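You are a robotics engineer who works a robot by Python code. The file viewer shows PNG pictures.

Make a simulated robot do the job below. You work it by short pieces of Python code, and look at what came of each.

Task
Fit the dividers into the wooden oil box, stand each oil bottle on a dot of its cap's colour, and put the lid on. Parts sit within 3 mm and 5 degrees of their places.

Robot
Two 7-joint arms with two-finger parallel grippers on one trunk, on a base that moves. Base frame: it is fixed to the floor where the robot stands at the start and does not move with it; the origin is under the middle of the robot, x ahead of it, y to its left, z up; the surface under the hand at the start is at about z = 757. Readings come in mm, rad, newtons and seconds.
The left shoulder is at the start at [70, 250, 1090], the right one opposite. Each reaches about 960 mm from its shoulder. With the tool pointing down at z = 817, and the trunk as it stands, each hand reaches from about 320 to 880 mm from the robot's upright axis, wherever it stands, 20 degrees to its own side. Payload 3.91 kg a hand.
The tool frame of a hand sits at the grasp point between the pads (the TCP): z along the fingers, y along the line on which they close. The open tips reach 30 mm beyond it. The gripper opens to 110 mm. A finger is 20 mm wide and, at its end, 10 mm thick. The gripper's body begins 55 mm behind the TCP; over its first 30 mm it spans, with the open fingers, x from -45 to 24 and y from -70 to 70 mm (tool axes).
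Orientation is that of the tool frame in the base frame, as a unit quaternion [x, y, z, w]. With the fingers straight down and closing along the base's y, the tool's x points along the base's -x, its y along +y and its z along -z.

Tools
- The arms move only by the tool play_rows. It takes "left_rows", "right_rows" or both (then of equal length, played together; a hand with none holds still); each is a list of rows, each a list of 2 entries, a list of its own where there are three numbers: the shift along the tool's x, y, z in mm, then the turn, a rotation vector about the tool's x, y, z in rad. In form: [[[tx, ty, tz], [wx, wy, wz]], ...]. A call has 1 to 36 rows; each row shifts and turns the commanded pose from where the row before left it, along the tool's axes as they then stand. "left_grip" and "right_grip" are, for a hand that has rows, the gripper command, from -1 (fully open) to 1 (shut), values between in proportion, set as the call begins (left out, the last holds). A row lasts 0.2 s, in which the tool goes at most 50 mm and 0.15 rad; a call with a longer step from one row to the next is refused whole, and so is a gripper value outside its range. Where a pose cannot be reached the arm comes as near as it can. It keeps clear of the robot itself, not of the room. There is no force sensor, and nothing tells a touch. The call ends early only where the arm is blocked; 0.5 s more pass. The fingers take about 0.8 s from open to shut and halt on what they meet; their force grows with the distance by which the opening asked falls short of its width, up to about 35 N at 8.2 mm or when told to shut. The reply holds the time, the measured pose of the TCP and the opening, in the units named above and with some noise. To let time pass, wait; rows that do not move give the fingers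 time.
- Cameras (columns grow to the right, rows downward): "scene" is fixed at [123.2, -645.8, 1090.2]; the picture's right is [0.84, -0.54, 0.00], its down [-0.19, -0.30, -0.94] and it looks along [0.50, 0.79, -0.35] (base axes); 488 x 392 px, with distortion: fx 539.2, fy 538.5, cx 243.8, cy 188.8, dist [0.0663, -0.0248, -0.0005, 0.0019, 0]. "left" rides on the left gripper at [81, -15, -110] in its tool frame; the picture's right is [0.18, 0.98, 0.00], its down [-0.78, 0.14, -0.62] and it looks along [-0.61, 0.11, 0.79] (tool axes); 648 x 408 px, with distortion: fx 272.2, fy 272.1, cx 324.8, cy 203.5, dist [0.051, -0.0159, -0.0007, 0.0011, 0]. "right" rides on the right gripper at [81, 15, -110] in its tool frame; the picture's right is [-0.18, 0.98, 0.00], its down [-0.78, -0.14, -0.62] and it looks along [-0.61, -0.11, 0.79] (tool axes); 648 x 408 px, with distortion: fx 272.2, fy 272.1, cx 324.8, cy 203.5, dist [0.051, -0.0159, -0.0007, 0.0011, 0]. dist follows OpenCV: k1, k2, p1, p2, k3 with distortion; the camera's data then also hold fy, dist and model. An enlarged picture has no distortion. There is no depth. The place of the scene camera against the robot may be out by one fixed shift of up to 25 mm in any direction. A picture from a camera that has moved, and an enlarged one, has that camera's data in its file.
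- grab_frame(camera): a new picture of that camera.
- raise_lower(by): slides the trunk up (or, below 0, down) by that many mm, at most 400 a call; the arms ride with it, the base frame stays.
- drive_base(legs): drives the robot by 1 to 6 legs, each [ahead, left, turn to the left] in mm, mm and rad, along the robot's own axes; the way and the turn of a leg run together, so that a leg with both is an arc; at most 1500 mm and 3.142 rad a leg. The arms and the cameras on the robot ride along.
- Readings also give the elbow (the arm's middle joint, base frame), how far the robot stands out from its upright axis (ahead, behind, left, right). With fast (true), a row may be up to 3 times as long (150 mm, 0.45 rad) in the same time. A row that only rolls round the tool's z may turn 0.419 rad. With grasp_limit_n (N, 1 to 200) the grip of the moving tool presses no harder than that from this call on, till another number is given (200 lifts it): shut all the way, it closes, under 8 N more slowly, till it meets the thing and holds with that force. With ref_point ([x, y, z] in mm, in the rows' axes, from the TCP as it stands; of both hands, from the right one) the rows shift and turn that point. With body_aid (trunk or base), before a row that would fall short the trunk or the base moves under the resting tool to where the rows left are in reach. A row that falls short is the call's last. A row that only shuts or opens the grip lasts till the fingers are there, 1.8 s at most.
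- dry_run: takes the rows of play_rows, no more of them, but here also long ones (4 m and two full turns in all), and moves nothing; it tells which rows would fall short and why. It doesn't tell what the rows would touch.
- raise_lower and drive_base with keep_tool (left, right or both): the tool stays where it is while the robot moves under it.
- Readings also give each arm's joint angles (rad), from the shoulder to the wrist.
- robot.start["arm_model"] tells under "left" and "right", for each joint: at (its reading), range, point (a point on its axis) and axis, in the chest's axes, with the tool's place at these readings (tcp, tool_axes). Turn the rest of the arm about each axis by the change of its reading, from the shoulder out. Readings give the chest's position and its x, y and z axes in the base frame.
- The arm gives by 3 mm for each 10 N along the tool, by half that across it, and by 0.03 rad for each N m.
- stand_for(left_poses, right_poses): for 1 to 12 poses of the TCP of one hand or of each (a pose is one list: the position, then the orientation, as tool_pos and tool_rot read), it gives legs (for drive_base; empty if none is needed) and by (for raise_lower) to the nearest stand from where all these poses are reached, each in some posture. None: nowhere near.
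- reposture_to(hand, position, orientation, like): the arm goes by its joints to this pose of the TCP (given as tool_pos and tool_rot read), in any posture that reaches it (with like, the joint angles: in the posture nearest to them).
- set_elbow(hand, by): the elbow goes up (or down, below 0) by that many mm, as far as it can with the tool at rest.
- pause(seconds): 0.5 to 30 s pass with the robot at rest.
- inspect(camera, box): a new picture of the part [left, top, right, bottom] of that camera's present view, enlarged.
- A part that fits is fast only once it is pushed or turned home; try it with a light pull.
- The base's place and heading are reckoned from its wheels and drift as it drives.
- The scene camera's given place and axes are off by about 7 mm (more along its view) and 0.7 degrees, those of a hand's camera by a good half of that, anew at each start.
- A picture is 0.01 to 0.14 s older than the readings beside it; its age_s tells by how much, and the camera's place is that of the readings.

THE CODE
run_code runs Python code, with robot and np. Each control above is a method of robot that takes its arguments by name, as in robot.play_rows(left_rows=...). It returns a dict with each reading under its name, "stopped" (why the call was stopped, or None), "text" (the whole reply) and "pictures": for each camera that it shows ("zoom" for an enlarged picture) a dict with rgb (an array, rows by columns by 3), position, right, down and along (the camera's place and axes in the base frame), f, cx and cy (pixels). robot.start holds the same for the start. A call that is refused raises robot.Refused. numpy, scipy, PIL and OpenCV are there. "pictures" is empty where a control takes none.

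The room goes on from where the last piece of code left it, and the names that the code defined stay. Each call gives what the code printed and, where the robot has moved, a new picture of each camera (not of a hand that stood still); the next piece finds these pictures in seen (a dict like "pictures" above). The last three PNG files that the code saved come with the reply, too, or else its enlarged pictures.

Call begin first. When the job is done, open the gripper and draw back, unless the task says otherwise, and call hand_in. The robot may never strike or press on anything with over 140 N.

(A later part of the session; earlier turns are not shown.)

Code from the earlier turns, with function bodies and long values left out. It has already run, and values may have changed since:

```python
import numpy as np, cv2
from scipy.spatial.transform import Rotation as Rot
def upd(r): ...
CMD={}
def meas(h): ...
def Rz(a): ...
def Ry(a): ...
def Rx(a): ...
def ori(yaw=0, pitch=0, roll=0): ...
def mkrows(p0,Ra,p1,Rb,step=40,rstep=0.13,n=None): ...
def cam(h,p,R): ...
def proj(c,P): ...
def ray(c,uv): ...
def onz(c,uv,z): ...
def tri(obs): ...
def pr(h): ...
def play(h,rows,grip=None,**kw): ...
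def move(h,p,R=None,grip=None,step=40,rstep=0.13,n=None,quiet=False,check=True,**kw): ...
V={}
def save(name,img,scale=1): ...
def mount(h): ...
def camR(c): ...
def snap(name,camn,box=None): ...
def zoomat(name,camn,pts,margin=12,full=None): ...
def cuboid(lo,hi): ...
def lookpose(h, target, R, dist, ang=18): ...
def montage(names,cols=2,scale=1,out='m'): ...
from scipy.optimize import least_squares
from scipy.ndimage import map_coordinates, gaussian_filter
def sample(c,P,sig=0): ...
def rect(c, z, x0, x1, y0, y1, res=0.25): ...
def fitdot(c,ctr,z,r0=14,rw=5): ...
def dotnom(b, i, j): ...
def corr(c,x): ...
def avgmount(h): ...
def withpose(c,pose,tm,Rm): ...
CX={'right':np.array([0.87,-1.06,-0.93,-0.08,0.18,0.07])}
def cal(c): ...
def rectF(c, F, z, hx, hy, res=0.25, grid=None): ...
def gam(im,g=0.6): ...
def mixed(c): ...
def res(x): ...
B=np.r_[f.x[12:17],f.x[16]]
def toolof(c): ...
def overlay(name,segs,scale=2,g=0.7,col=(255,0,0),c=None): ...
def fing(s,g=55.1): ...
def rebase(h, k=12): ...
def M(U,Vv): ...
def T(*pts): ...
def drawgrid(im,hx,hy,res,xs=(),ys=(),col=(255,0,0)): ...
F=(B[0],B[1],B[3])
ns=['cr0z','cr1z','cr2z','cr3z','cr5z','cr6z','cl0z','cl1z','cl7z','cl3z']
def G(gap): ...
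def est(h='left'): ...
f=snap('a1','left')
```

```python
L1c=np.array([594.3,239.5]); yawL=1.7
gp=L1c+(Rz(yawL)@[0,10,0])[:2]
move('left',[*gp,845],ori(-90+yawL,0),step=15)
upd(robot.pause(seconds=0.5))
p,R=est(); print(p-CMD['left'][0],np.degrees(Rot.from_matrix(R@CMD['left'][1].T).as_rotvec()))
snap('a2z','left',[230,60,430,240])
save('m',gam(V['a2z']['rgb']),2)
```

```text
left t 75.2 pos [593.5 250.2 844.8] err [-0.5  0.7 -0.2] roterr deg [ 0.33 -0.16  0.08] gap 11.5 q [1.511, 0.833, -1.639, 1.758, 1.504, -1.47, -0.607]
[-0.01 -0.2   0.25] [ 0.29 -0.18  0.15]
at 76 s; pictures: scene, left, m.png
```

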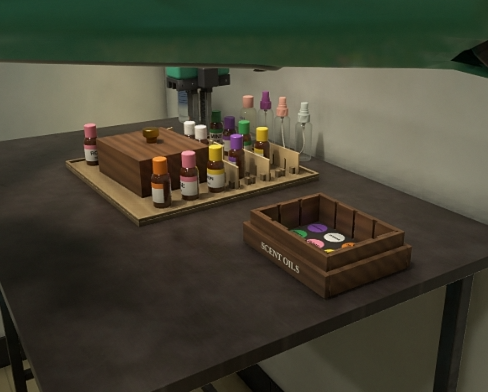

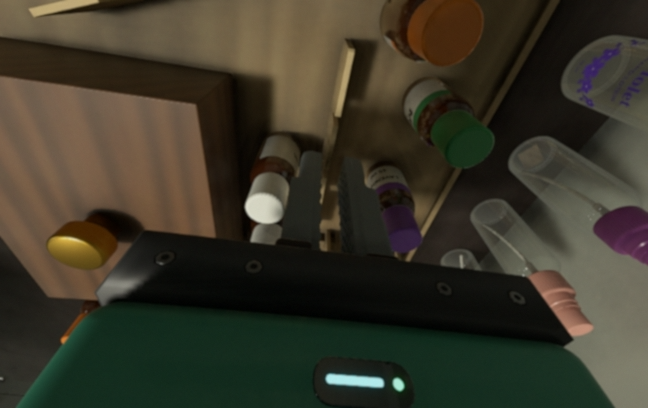

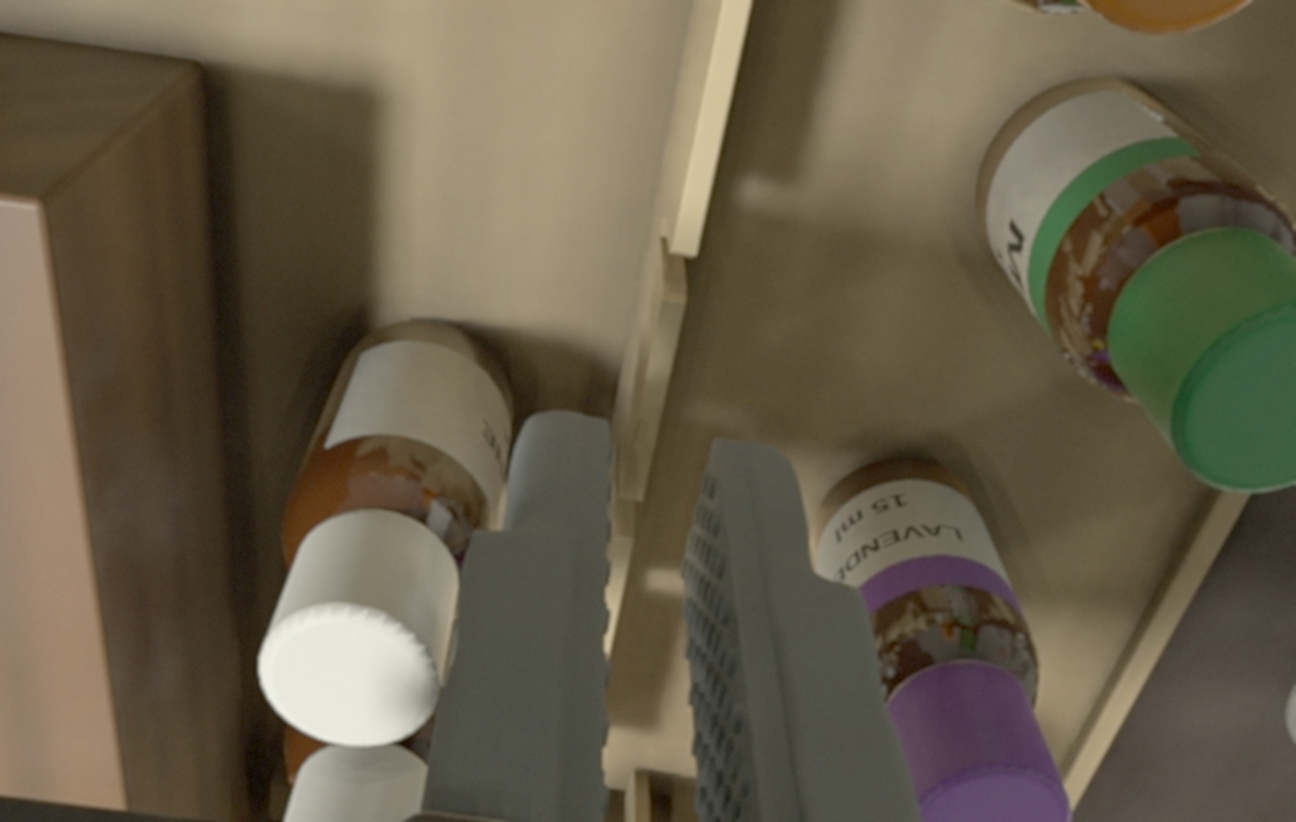

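```python
def intool(c,uv,axis,val,scale=2):
    if isinstance(c,str): c=V[c]
    cc=cal(c); p,R=toolof(c); uv=(np.array(uv,float).reshape(-1,2)+.5)/scale-.5
    o=R.T@(cc['position']-p); d=ray(cc,uv)@R
    t=(val-o[axis])/d[:,axis]; return o+d*t[:,None]
print(intool('a2z',[(609,420),(713,438)],2,29.5))
print(intool('a2z',[(670,252),(697,255),(620,497),(643,500)],2,845.2-802.5))
```

```text
[[ 9.57 -6.12 29.5 ]
 [ 9.39  6.93 29.5 ]]
[[26.66 -1.55 42.7 ]
 [26.87  1.79 42.7 ]
 [-8.57 -1.61 42.7 ]
 [-8.49  1.64 42.7 ]]
at 76 s; pictures: none, as the robot has not moved
```

```python
def hold(h,n=2,grip=None,**kw): return play(h,[[[0,0,0],[0,0,0]]]*n,grip,**kw)
move('left',[*gp,818.5],step=7)
hold('left',1,1.0); hold('left',2); pr('left')
pg,Rg=est(); print(pg)
snap('a3','left')
move('left',[*gp,830],step=5)
move('left',[*gp,920],step=20)
snap('a4z','left',[230,20,430,240])
save('m',gam(V['a4z']['rgb']),2)
```

```text
left t 77.0 pos [594.  251.1 818.8] err [-0.   1.6  0.3] roterr deg [ 0.33 -0.16  0.08] gap 11.5 q [1.47, 0.827, -1.649, 1.747, 1.47, -1.433, -0.607]
left t 78.0 pos [594.  251.1 819. ] err [-0.   1.6  0.5] roterr deg [0.32 0.   0.24] gap 1.7 q [1.47, 0.827, -1.649, 1.747, 1.47, -1.435, -0.607]
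[593.48 250.23 819.95]
left t 79.1 pos [592.8 249.5 830.8] err [-1.2  0.   0.8] roterr deg [0.32 0.   0.24] gap 1.7 q [1.489, 0.829, -1.651, 1.752, 1.484, -1.443, -0.606]
left t 80.4 pos [592.2 248.9 920.3] err [-1.8 -0.6  0.3] roterr deg [0.32 0.   0.08] gap 1.7 q [1.597, 0.838, -1.564, 1.77, 1.587, -1.593, -0.604]
at 80 s; pictures: scene, left, m.png
```

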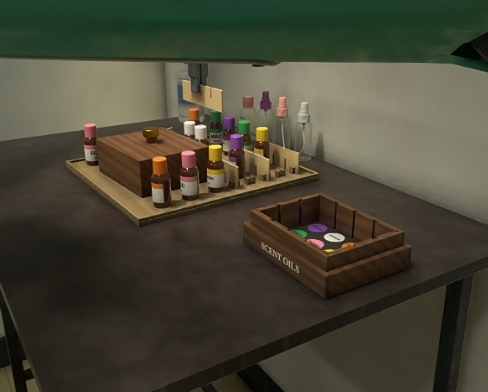

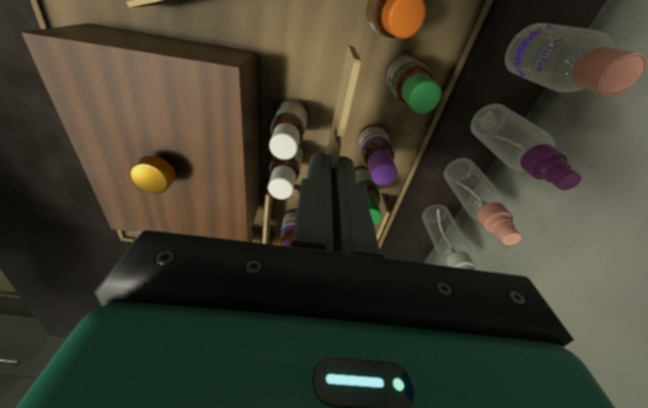

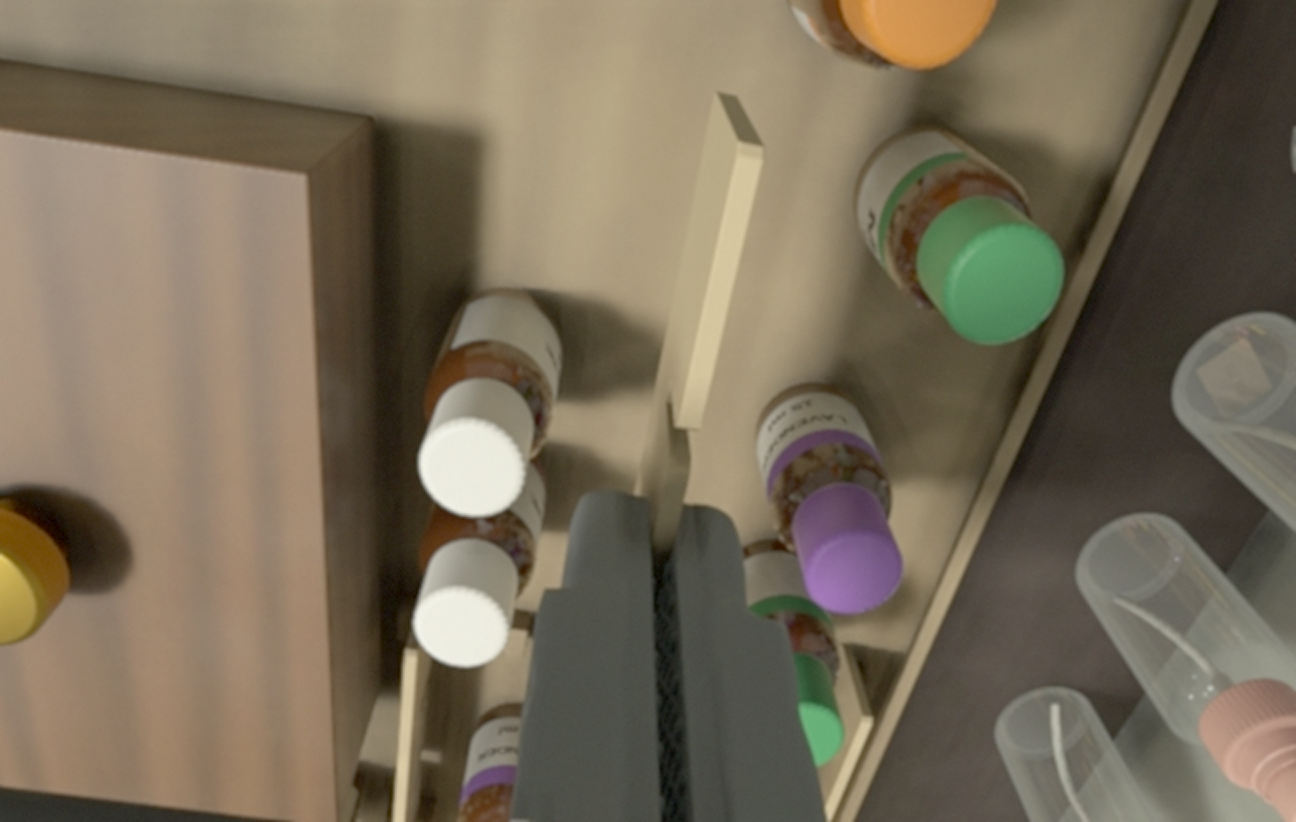

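```python
print(intool('a4z',[(738,147),(764,150),(674,425),(700,429)],2,17.3))
print(intool('a4z',[(717,93),(737,96)],2,17.3+37))
def BW(x,y,z=0): return np.array([B[0],B[1],0])+Rz(B[3])@np.array([x,y,z])
move('left',[560,0,930],ori(-90+B[3],0),quiet=True)
move('left',BW(17.7,10.7,900),ori(-90+B[3],0),quiet=True)
move('left',BW(17.7,10.7,866),step=12)
upd(robot.pause(seconds=0.5))
f=snap('a5','left'); snap('a5z','left',[230,20,430,200])
snap('a5s','scene',[250,150,410,280])
save('m',gam(V['a5z']['rgb']),2); save('m2',gam(V['a5s']['rgb']),2.5)
```

```text
[[59.57 -0.82 17.3 ]
 [59.79  2.09 17.3 ]
 [26.41 -1.24 17.3 ]
 [26.46  2.21 17.3 ]]
[[59.67 -0.64 54.3 ]
 [59.8   2.18 54.3 ]]
left t 84.8 pos [ 544.6 -178.6  865.8] err [-1.16 -0.6  -0.2 ] roterr deg [0.   0.   0.25] gap 1.7 q [1.51, -0.11, -1.593, 1.306, 1.511, -1.538, -0.168]
at 85 s; pictures: scene, left, m.png, m2.png
```

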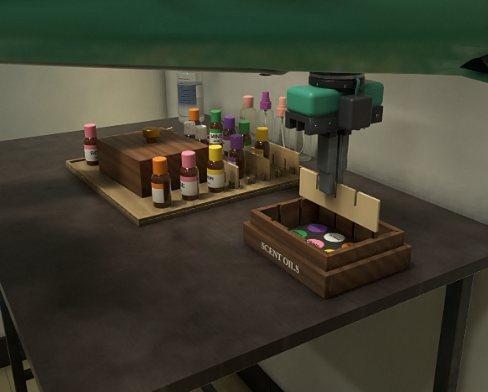

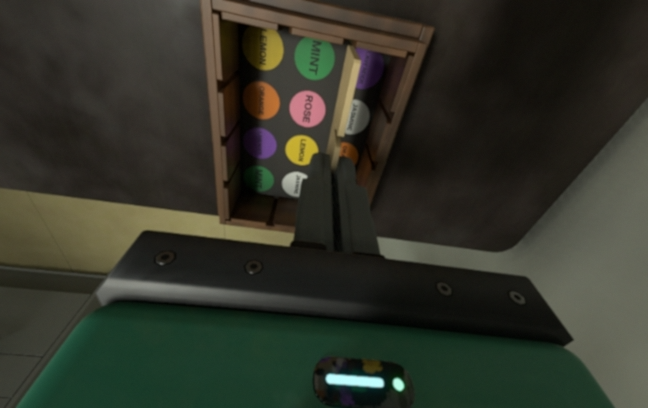

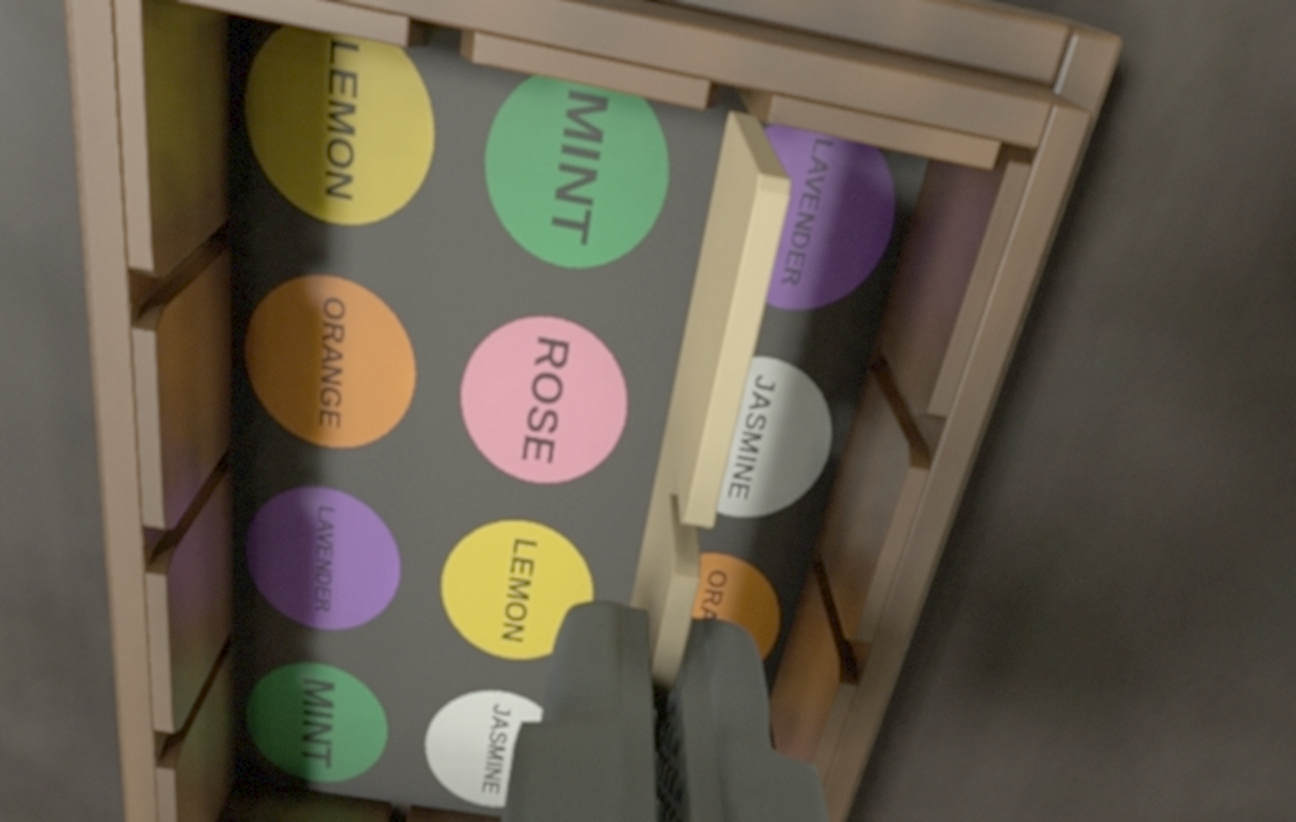

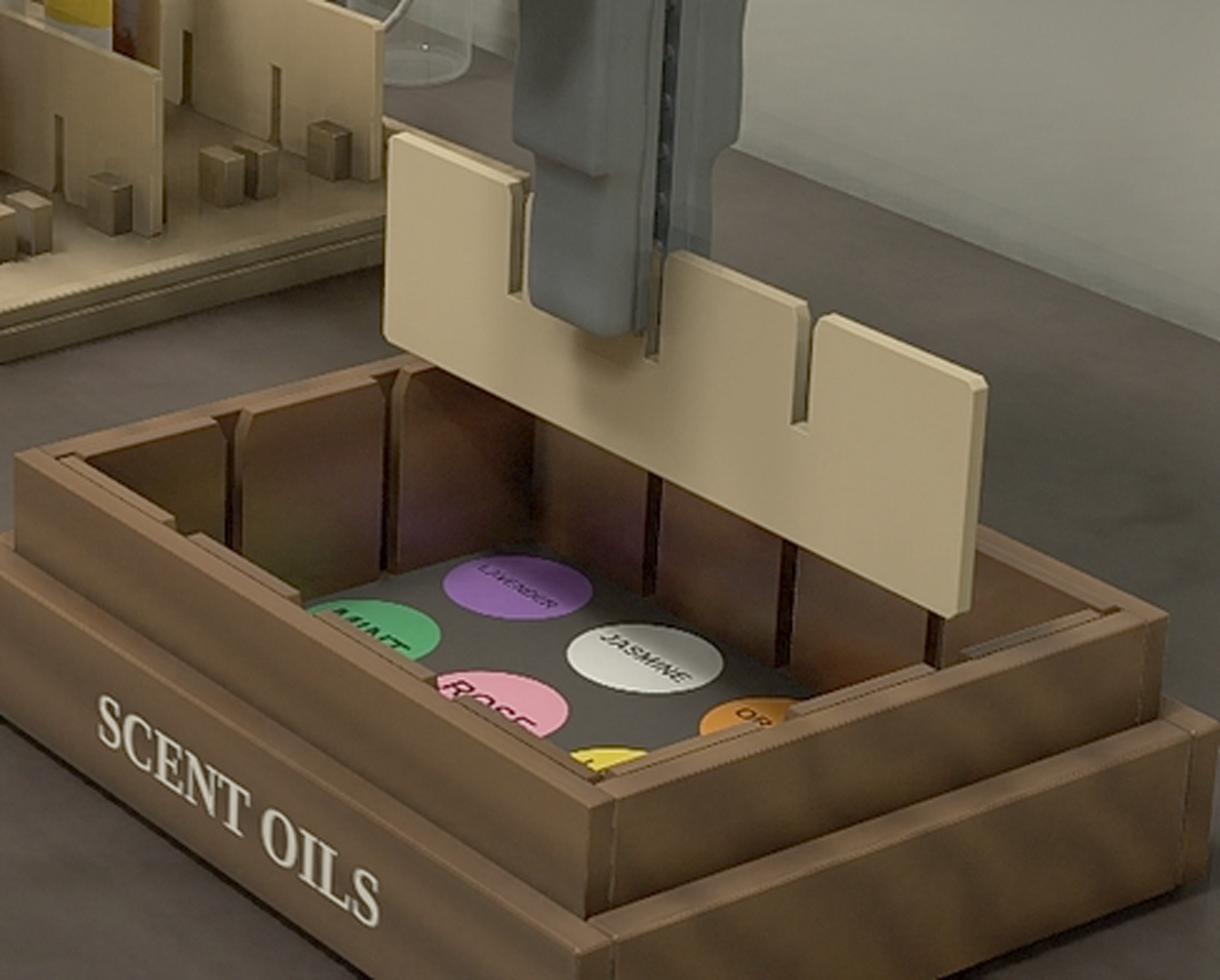

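```python
def boxloc(name,verbose=True,skip=()):
    # returns tool pose in box-local frame (x,y about centre, z absolute) from the dots seen
    c0=V[name]; c=cal(c0); P=[];Q=[]
    H,W=c['rgb'].shape[:2]
    for i in range(3):
        for j in range(4):
            if (i,j) in skip: continue
            p=dotnom(B,i,j); uv=proj(c,p)[0]
            if not(0<uv[0]<W and 0<uv[1]<H): continue
            ctr,r,inl=fitdot(c,p[:2],B[2],r0=13.6,rw=4)
            if inl>0.7 and abs(r-13.6)<0.5: P.append(p[:2]);Q.append(ctr)
    P=np.array(P);Q=np.array(Q)
    p,R=toolof(c0)
    def rs(x): return np.r_[((Q-p[:2])@Rz(x[2])[:2,:2].T+p[:2]+x[:2]-P).ravel()/0.12,x[2]/0.15]
    f=least_squares(rs,[0,0,0],loss='soft_l1')
    p2=p+np.r_[f.x[:2],0]; R2=Rz(f.x[2])@R
    pl=Rz(-B[3])@(p2-np.r_[B[:2],0]); Rl=Rz(-B[3])@R2
    if verbose: print('dots',len(P),'corr',f.x,'rms',np.std(f.fun[:-1])*0.12,'tool in box',pl)
    return pl,Rl
pl,Rl=boxloc('a5z')
for q in [(59.7,0.7,54.3),(59.7-142.3,0.3,54.3)]: print(pl+Rl@q)
c=cal('a5z')
def toB(P): return (np.atleast_2d(P)-np.r_[B[:2],0])@Rz(B[3])
print('groove',toB(onz(c,(np.array([(706,109),(711,82),(767,123),(773,96)])+.5)/2-.5,802.5)))
# scene calibration
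cs=V['a5s']; s=2.5
pts=[((-59.6,77.2,802.5),(15,454)),((-59.6,-77.2,802.5),(590,806)),((59.6,-77.2,802.5),(1167,613)),((35,52.5,B[2]),(518,587)),((35,17.5,B[2]),(645,658))]
def rs(x):
    c=corr(cs,x); return np.r_[np.concatenate([(proj(c,BW(*P))[0]-((np.array(uv)+.5)/s-.5))/0.7 for P,uv in pts]),x[:3]/15,x[3:]/0.6]
f=least_squares(rs,np.zeros(6)); print(f.x,f.fun); CX['scene']=f.x
def div_outline(pl,Rl,x0,x1,z0,z1,y):
    return [BW(*(pl+Rl@np.array(q))) for q in [(x0,y,z0),(x1,y,z0),(x1,y,z1),(x0,y,z1),(x0,y,z0)]]
rim=[BW(x,y,802.5) for x,y in [(-59.6,77.2),(-59.6,-77.2),(59.6,-77.2),(59.6,77.2),(-59.6,77.2)]]
save('m',overlay('a5s',[rim,div_outline(pl,Rl,59.7,59.7-142.3,17.3,54.3,-1.0)],2.5))
```

```text
dots 8 corr [ 0.87  0.36 -0.04] rms 0.07755412415768306 tool in box [ 17.2   10.07 866.59]
[ 17.83  69.79 812.31]
[ 17.8  -72.51 812.25]
groove [[ 13.33  68.11 802.5 ]
 [ 13.31  70.95 802.5 ]
 [ 20.89  67.98 802.5 ]
 [ 20.89  70.86 802.5 ]]
[ -8.14  24.57 -11.33   0.69   0.49   0.36] [-0.51  3.36 -0.48 -2.06  1.35  3.57  0.23 -1.57 -0.63 -3.32 -0.54  1.64 -0.76  1.16  0.82  0.6 ]
at 85 s; pictures: m.png
```

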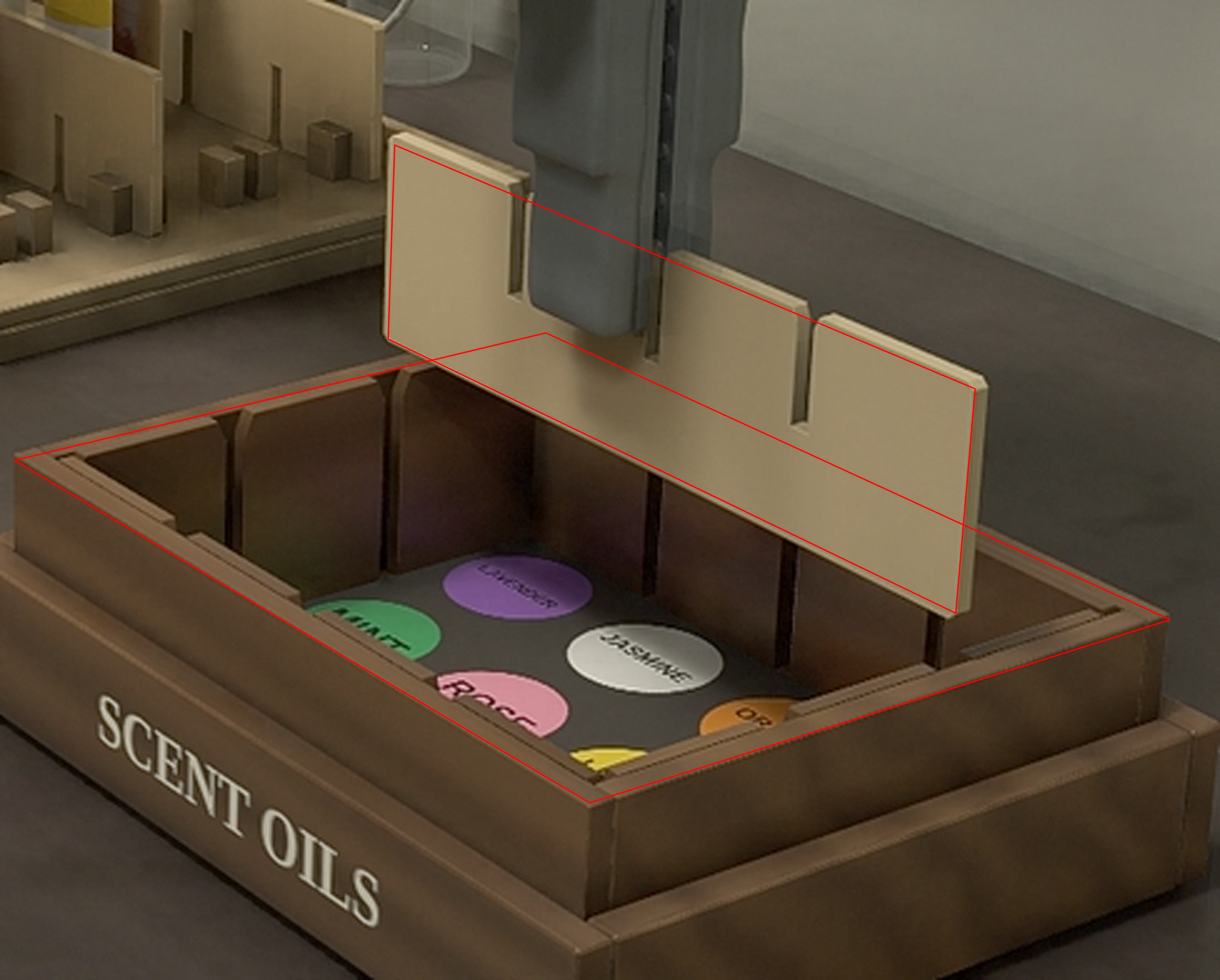

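```python
def nudge(dx=0,dy=0,dz=0,dyaw=0,h='left',**kw):
    p,R=CMD[h]; return move(h,p+Rz(B[3])@np.array([dx,dy,dz],float),Rz(dyaw)@R,**kw)
nudge(-0.4,0.9,-6,step=3)
upd(robot.pause(seconds=0.5))
snap('a6z','left',[230,20,430,200]); snap('a6e','left',[300,15,400,78]); snap('a6s','scene',[285,170,405,260])
pl,Rl=boxloc('a6z')
for q in [(59.7,0.7,54.3),(59.7-142.3,0.3,54.3)]: print(pl+Rl@q)
save('m',gam(V['a6e']['rgb']),1.5); save('m2',gam(V['a6s']['rgb']),2.5)
```

```text
left t 86.4 pos [ 544.9 -178.7  859.6] err [-0.47 -1.61 -0.4 ] roterr deg [0.   0.   0.25] gap 1.7 q [1.501, -0.108, -1.599, 1.309, 1.503, -1.531, -0.168]
dots 7 corr [ 0.29  0.2  -0.05] rms 0.10849498767723456 tool in box [ 17.    11.43 859.99]
[ 17.63  71.19 805.76]
[ 17.67 -71.11 805.61]
at 87 s; pictures: scene, left, m.png, m2.png
```

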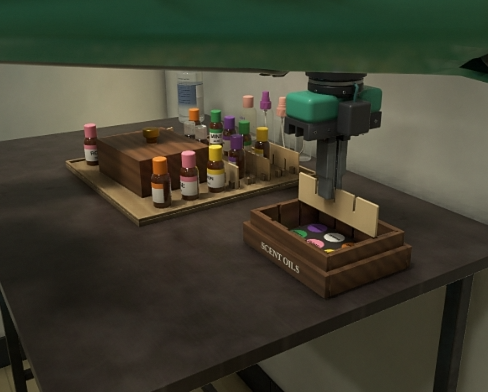

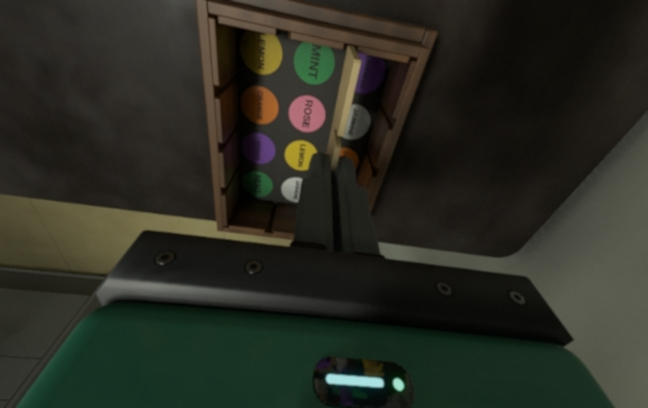

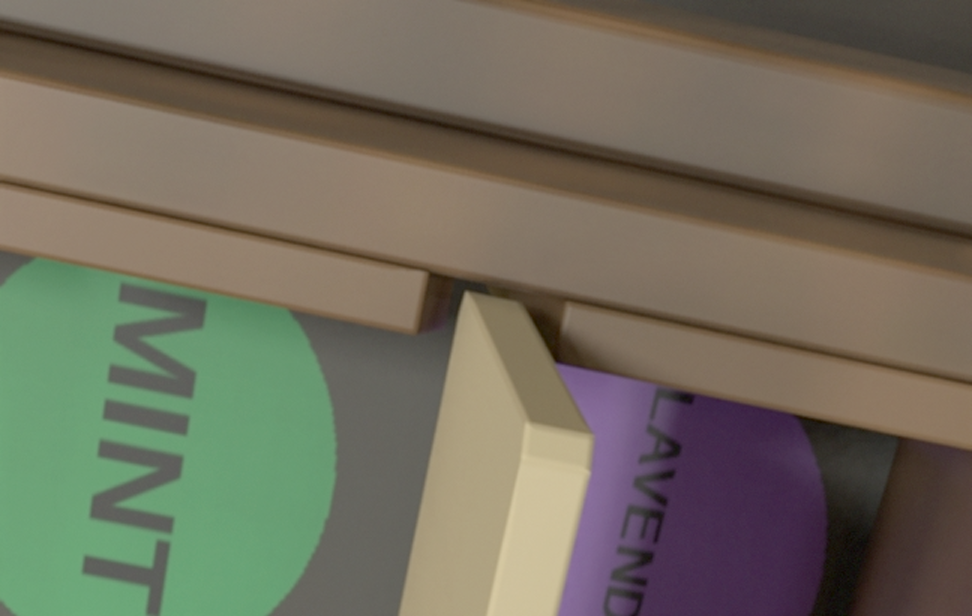

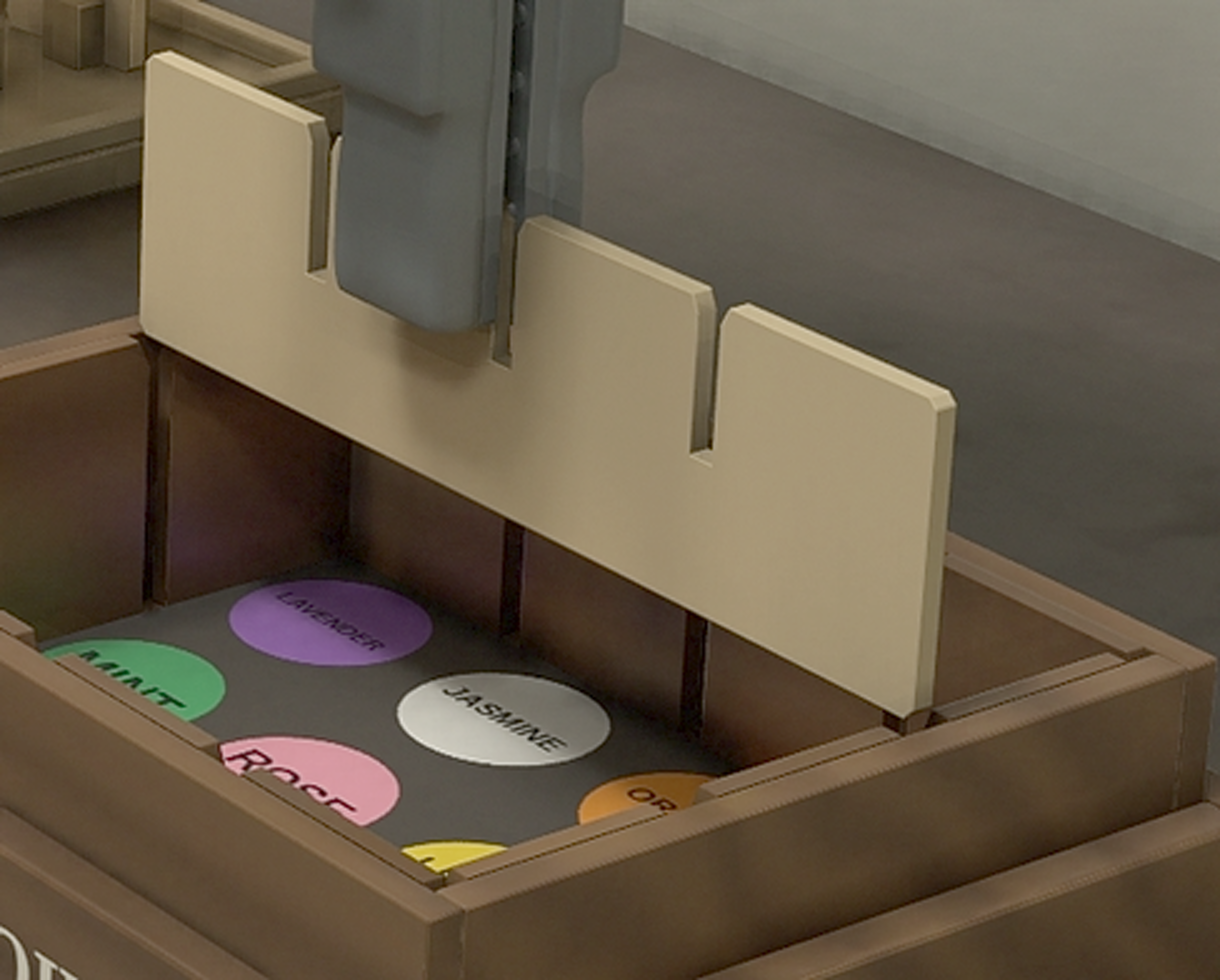

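```python
nudge(0,0,-10,step=2)
snap('a7s','scene',[285,170,405,260]); snap('a7e','left',[300,15,400,78]); snap('a7z','left',[230,20,430,200]); boxloc('a7z')
save('m',gam(V['a7e']['rgb']),1); save('m2',gam(V['a7s']['rgb']),2)
```

```text
left t 88.3 pos [ 543.7 -178.6  849. ] err [-1.67 -1.51 -1.  ] roterr deg [-0.   -0.16  0.25] gap 1.7 q [1.485, -0.108, -1.607, 1.307, 1.491, -1.52, -0.168]
dots 8 corr [ 0.18  1.16 -0.03] rms 0.05042781571899886 tool in box [ 16.47  11.24 849.46]
at 88 s; pictures: scene, left, m.png, m2.png
```

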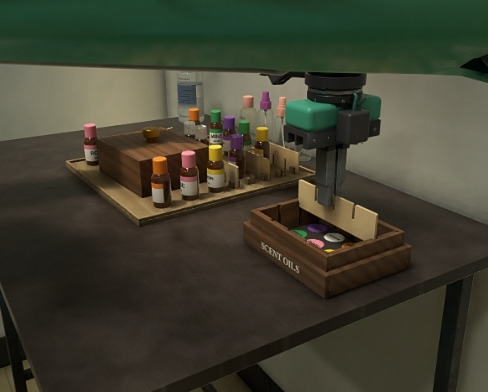

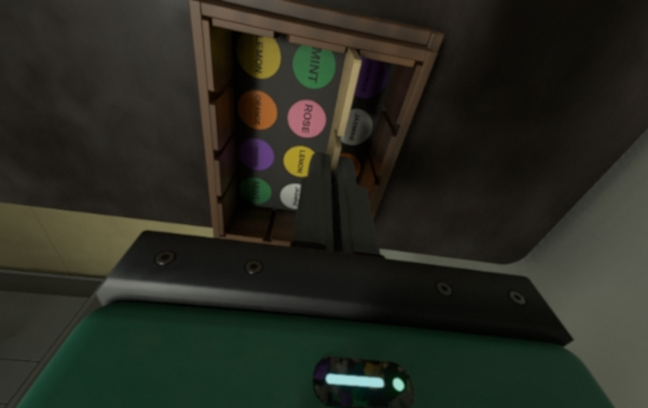

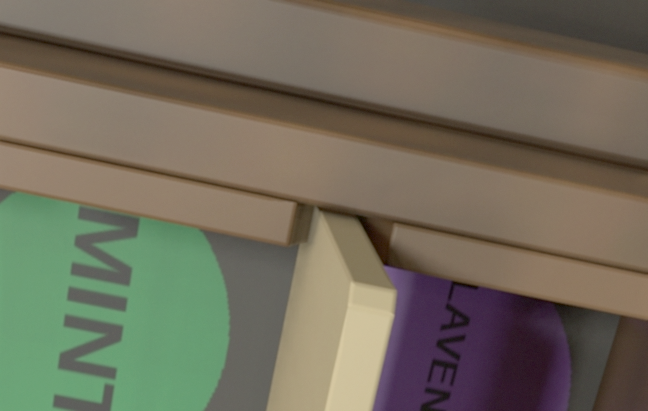

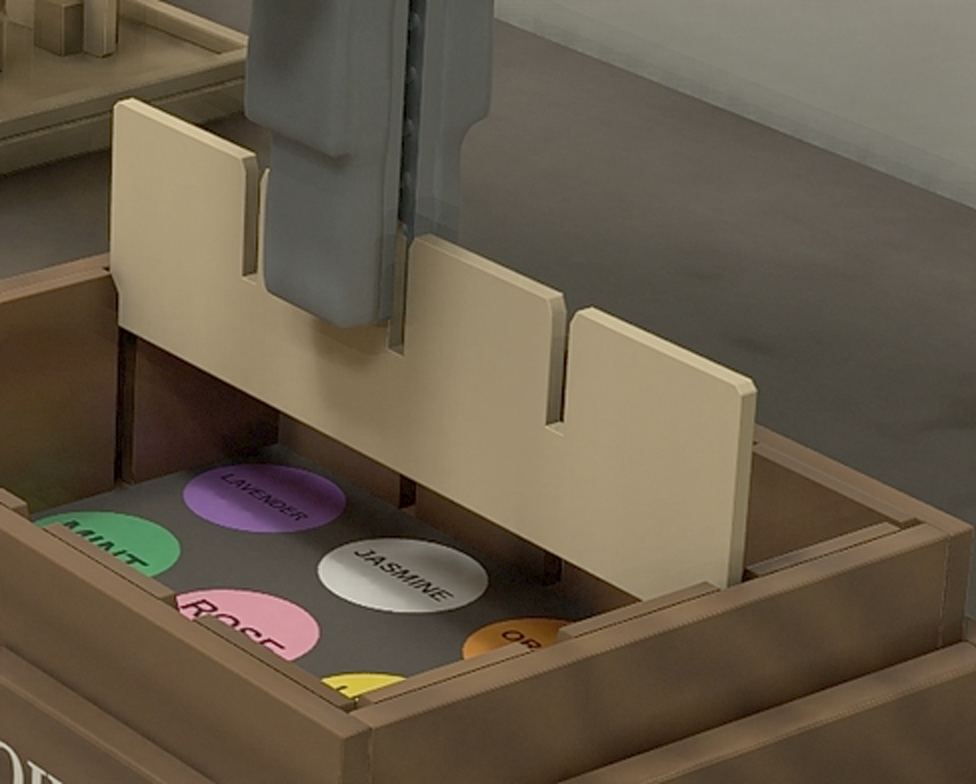

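```python
nudge(0.3,0,-27,step=3)
snap('a8z','left',[230,20,430,200]); boxloc('a8z')
nudge(0,0,-3,step=1.5)
snap('a8s','scene',[285,170,405,260]); snap('a8z','left',[230,20,430,200]); boxloc('a8z')
save('m',gam(V['a8z']['rgb']),1.5); save('m2',gam(V['a8s']['rgb']),2)
```

```text
left t 90.6 pos [ 544.3 -177.2  823.6] err [-1.37 -0.1   0.6 ] roterr deg [0.   0.   0.25] gap 1.7 q [1.447, -0.112, -1.63, 1.29, 1.461, -1.491, -0.176]
dots 5 corr [ 0.35 -0.32 -0.12] rms 0.07975725119824037 tool in box [ 17.37  11.17 823.22]
left t 91.3 pos [ 546.  -177.4  819.5] err [ 0.33 -0.3  -0.5 ] roterr deg [0.   0.   0.25] gap 1.7 q [1.442, -0.113, -1.632, 1.286, 1.456, -1.487, -0.178]
dots 5 corr [ 0.15 -0.13 -0.11] rms 0.04202283792255942 tool in box [ 17.71  10.91 819.14]
at 91 s; pictures: scene, left, m.png, m2.png
```

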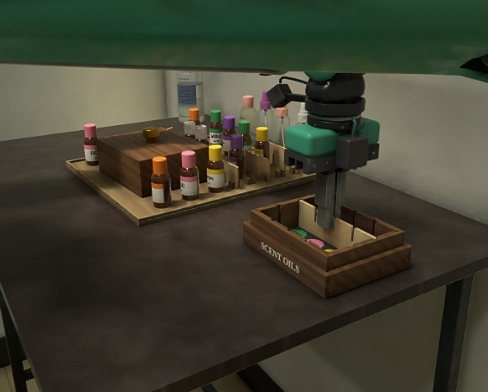

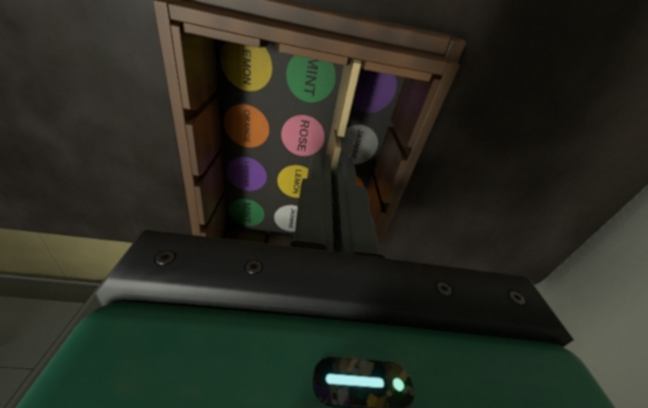

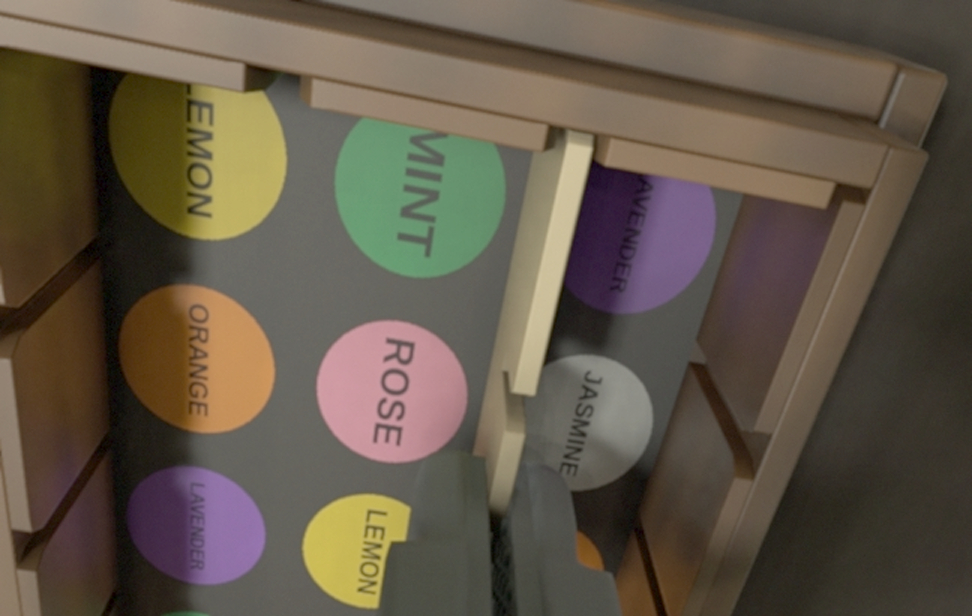

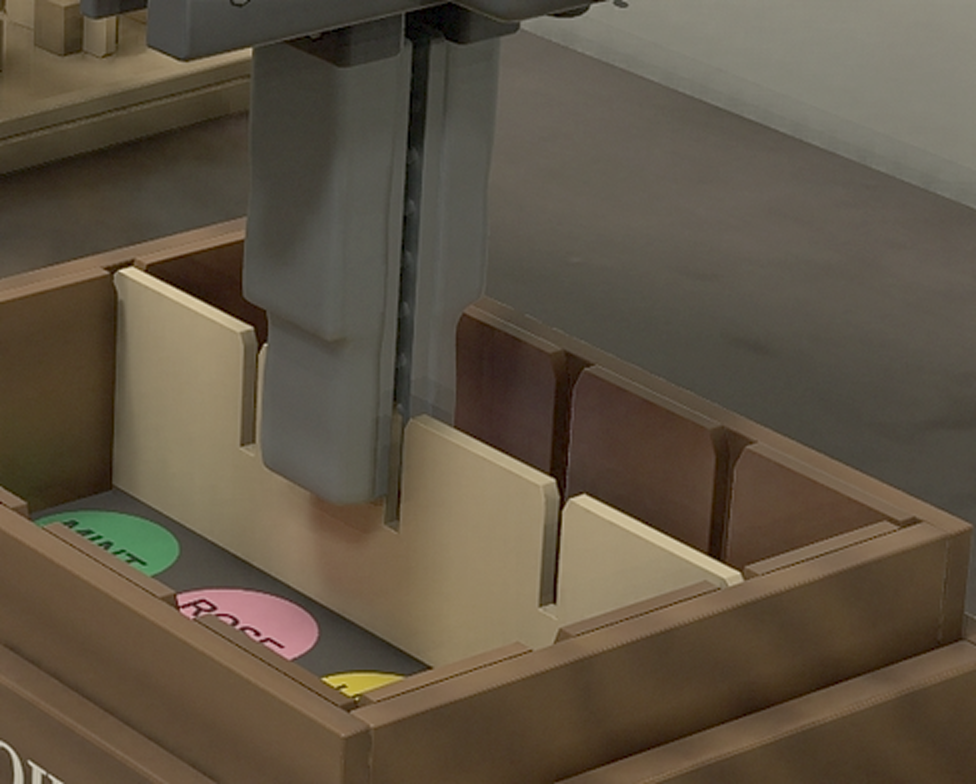

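```python
nudge(0,0,-1.5,step=1.5)
snap('a9s','scene',[285,170,405,260])
hold('left',3,G(12)); pr('left')
nudge(0,0,30,step=8,quiet=True)
snap('a9t','scene',[285,170,405,260])
nudge(0,0,80,quiet=True)
L2c=np.array([515,321.3]); yawL2=22
move('left',[*(L2c+(Rz(yawL2)@[10,0,0])[:2]),930],ori(yawL2,0))
upd(robot.pause(seconds=0.5))
f=snap('b0','left'); zoomat('b0z','left',cuboid([445,290,765],[585,352,802]),margin=6,full=f)
move('left',[*(L2c+(Rz(yawL2)@[0,0,0])[:2]),885],step=15)
upd(robot.pause(seconds=0.5))
f=snap('b1','left'); zoomat('b1z_','left',cuboid([445,290,765],[585,352,802]),margin=6,full=f)
save('m',np.hstack([gam(rectF(cal(n),(*L2c,yawL2),802.5,85,25,res=0.125)) for n in ('b0z','b1z_','s2z','s4z')]))
save('m2',gam(np.hstack([V['a9s']['rgb'],V['a9t']['rgb']])),1.5)
```

```text
left t 91.7 pos [ 543.9 -177.5  819.4] err [-1.77 -0.4   0.9 ] roterr deg [ 0.16 -0.16  0.25] gap 1.7 q [1.442, -0.113, -1.634, 1.288, 1.454, -1.489, -0.176]
left t 92.7 pos [ 545.7 -177.4  818.7] err [ 0.03 -0.3   0.2 ] roterr deg [ 0.32 -0.16  0.16] gap 11.8 q [1.442, -0.115, -1.635, 1.285, 1.454, -1.489, -0.178]
left t 98.3 pos [522.6 325.3 929.7] err [-1.67  0.25 -0.3 ] roterr deg [ 0.13 -0.09  0.37] gap 11.8 q [1.518, 1.1, -1.429, 1.983, 1.581, -1.665, 1.271]
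left t 99.9 pos [512.6 321.9 885.5] err [-2.4  0.6  0.5] roterr deg [-0.11 -0.02  0.26] gap 11.8 q [1.438, 1.112, -1.457, 2.018, 1.513, -1.59, 1.29]
at 100 s; pictures: scene, left, m.png, m2.png
```

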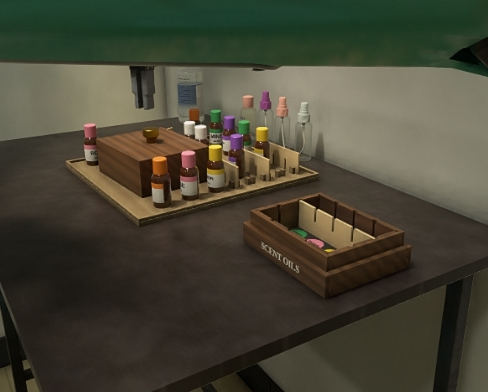

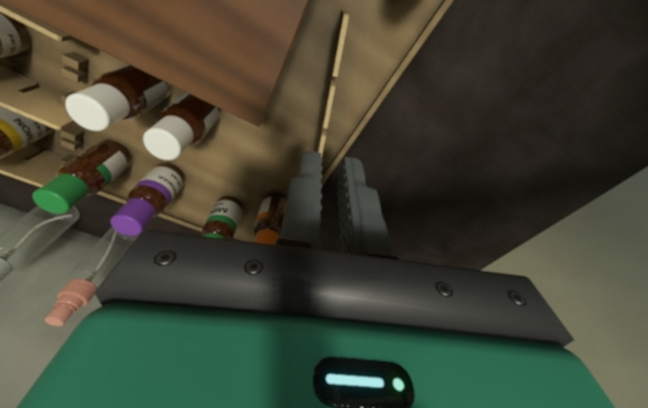

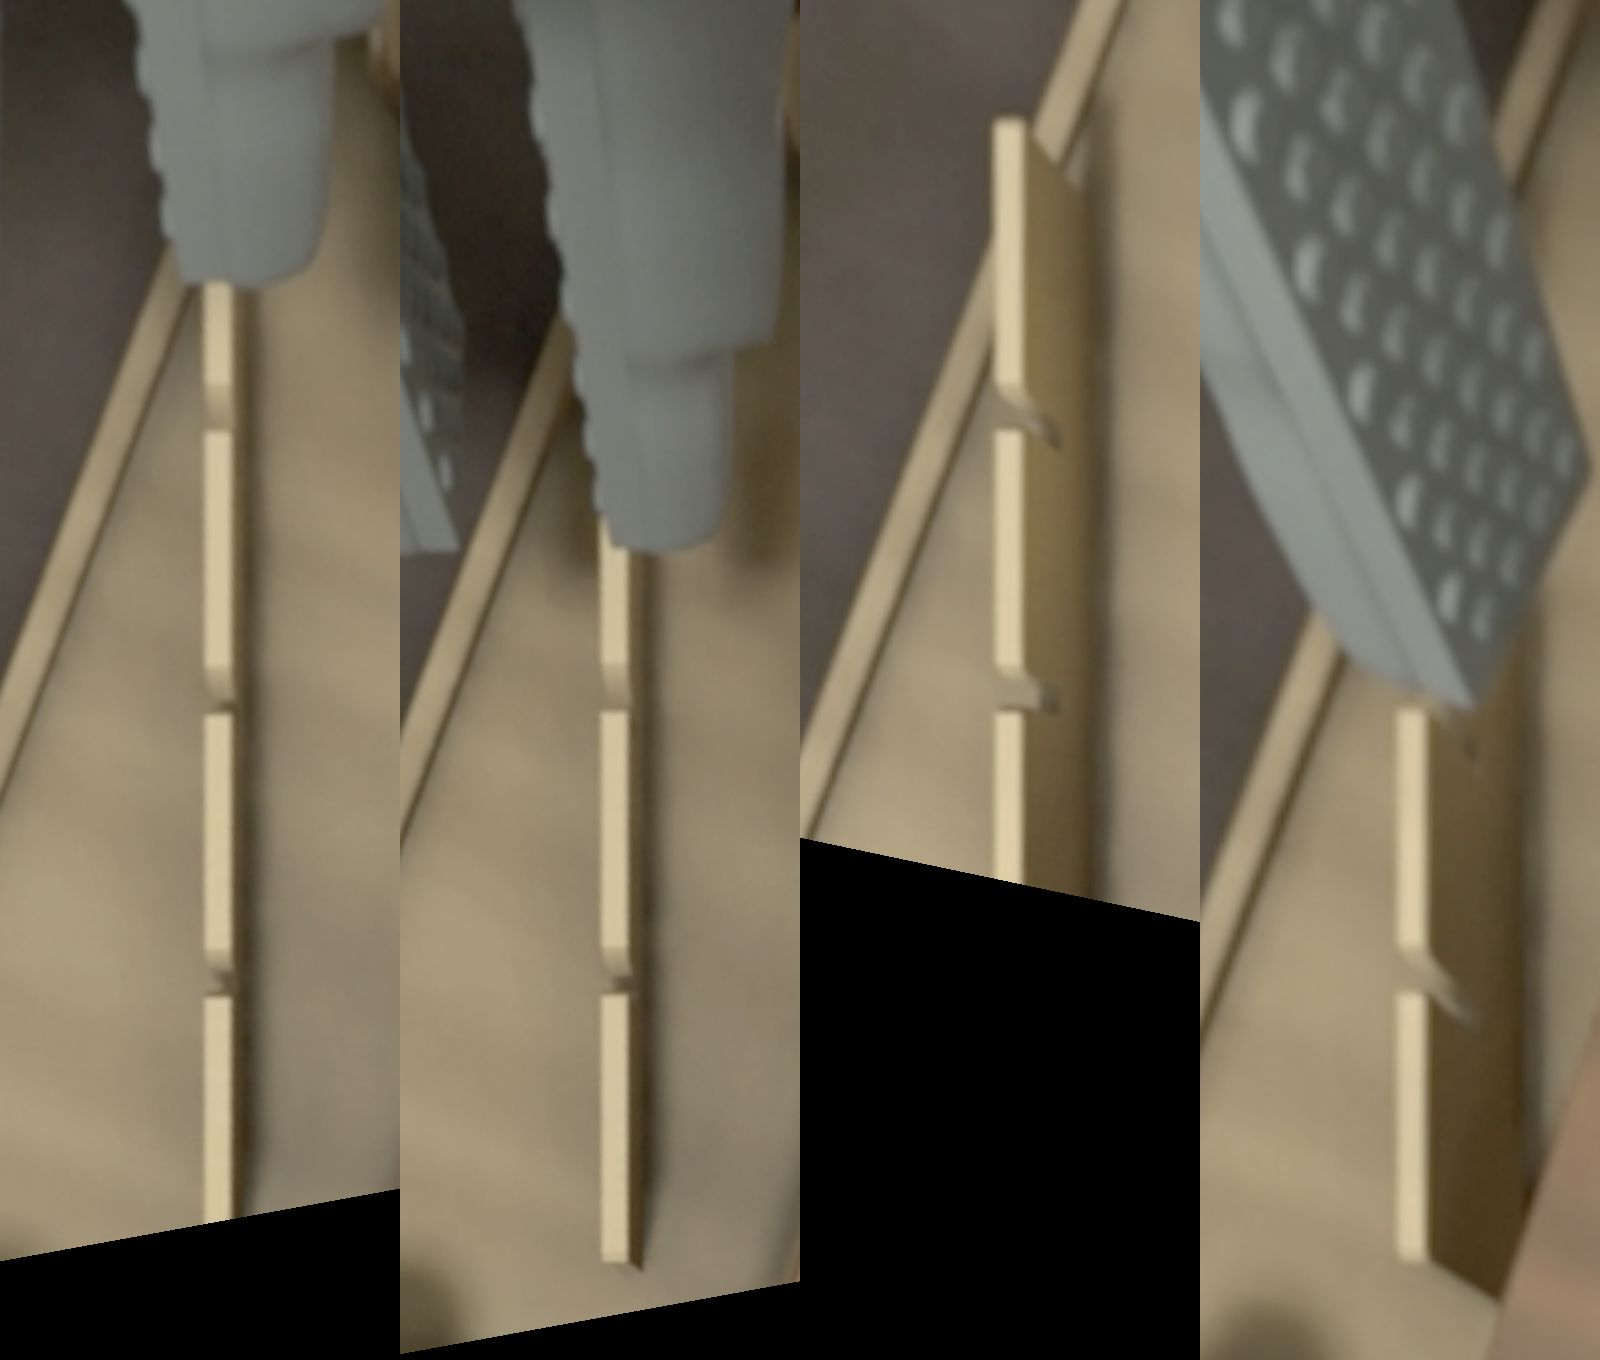

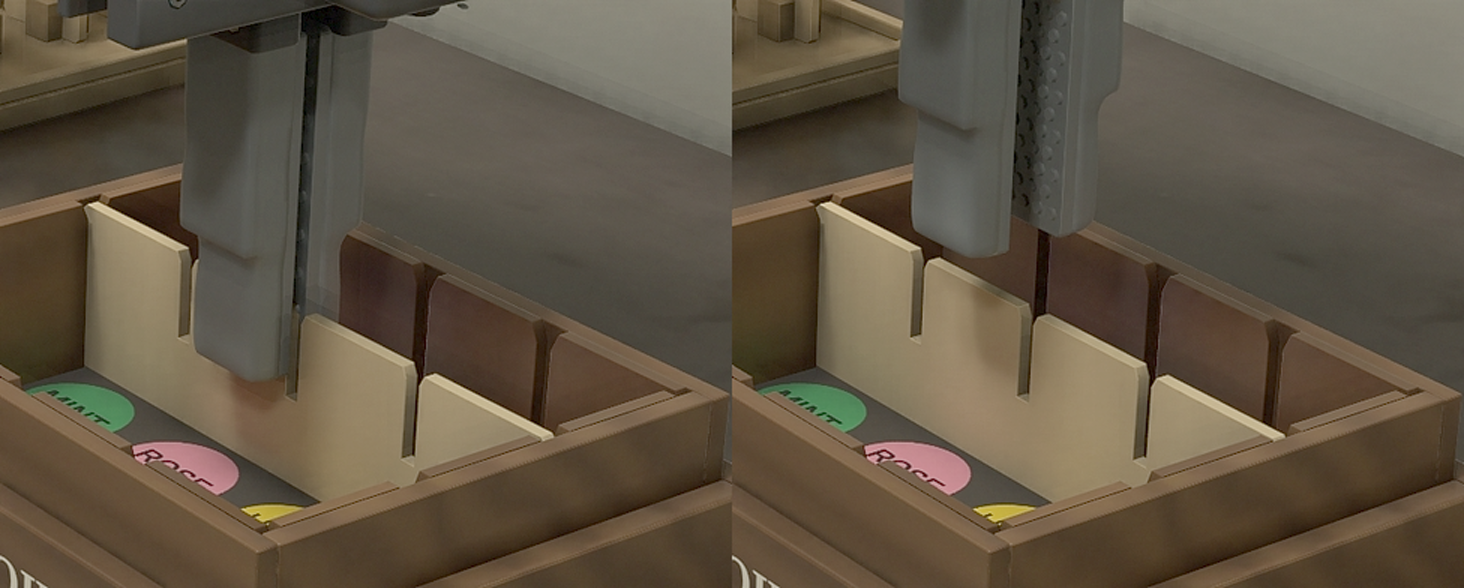

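```python
def settle(p,R=None,h='left',gain=0.7,**kw):
    move(h,p,R,quiet=True,**kw); upd(robot.pause(seconds=0.5))
    pe,Re=est(h); e=pe-CMD[h][0]; er=Rot.from_matrix(Re@CMD[h][1].T).as_rotvec()
    pt,Rt=CMD[h]
    CMD[h]=(pt+gain*e,Rot.from_rotvec(0.6*er).as_matrix()@Rt)
    print('settle err',e,np.degrees(er))
    return pt,Rt
L2c=L2c+(Rz(22)@[-1.1,-1.8,0])[:2]
gp=L2c+(Rz(22)@[-10.5,0,0])[:2]+(Rz(22)@[0,-0.4,0])[:2]
settle([*gp,845],ori(22,0),step=15)
move('left',[*gp,838],ori(22,0),step=7)
snap('b2z','left',[230,20,430,200])
save('m',gam(V['b2z']['rgb']),2)
```

```text
settle err [-1.96 -0.57  1.19] [-0.01 -0.02  0.22]
left t 102.6 pos [504.6 315.9 838.8] err [-0.47  0.99  0.8 ] roterr deg [-0.11 -0.02  0.26] gap 11.8 q [1.356, 1.107, -1.489, 2.028, 1.433, -1.511, 1.311]
at 103 s; pictures: scene, left, m.png
```

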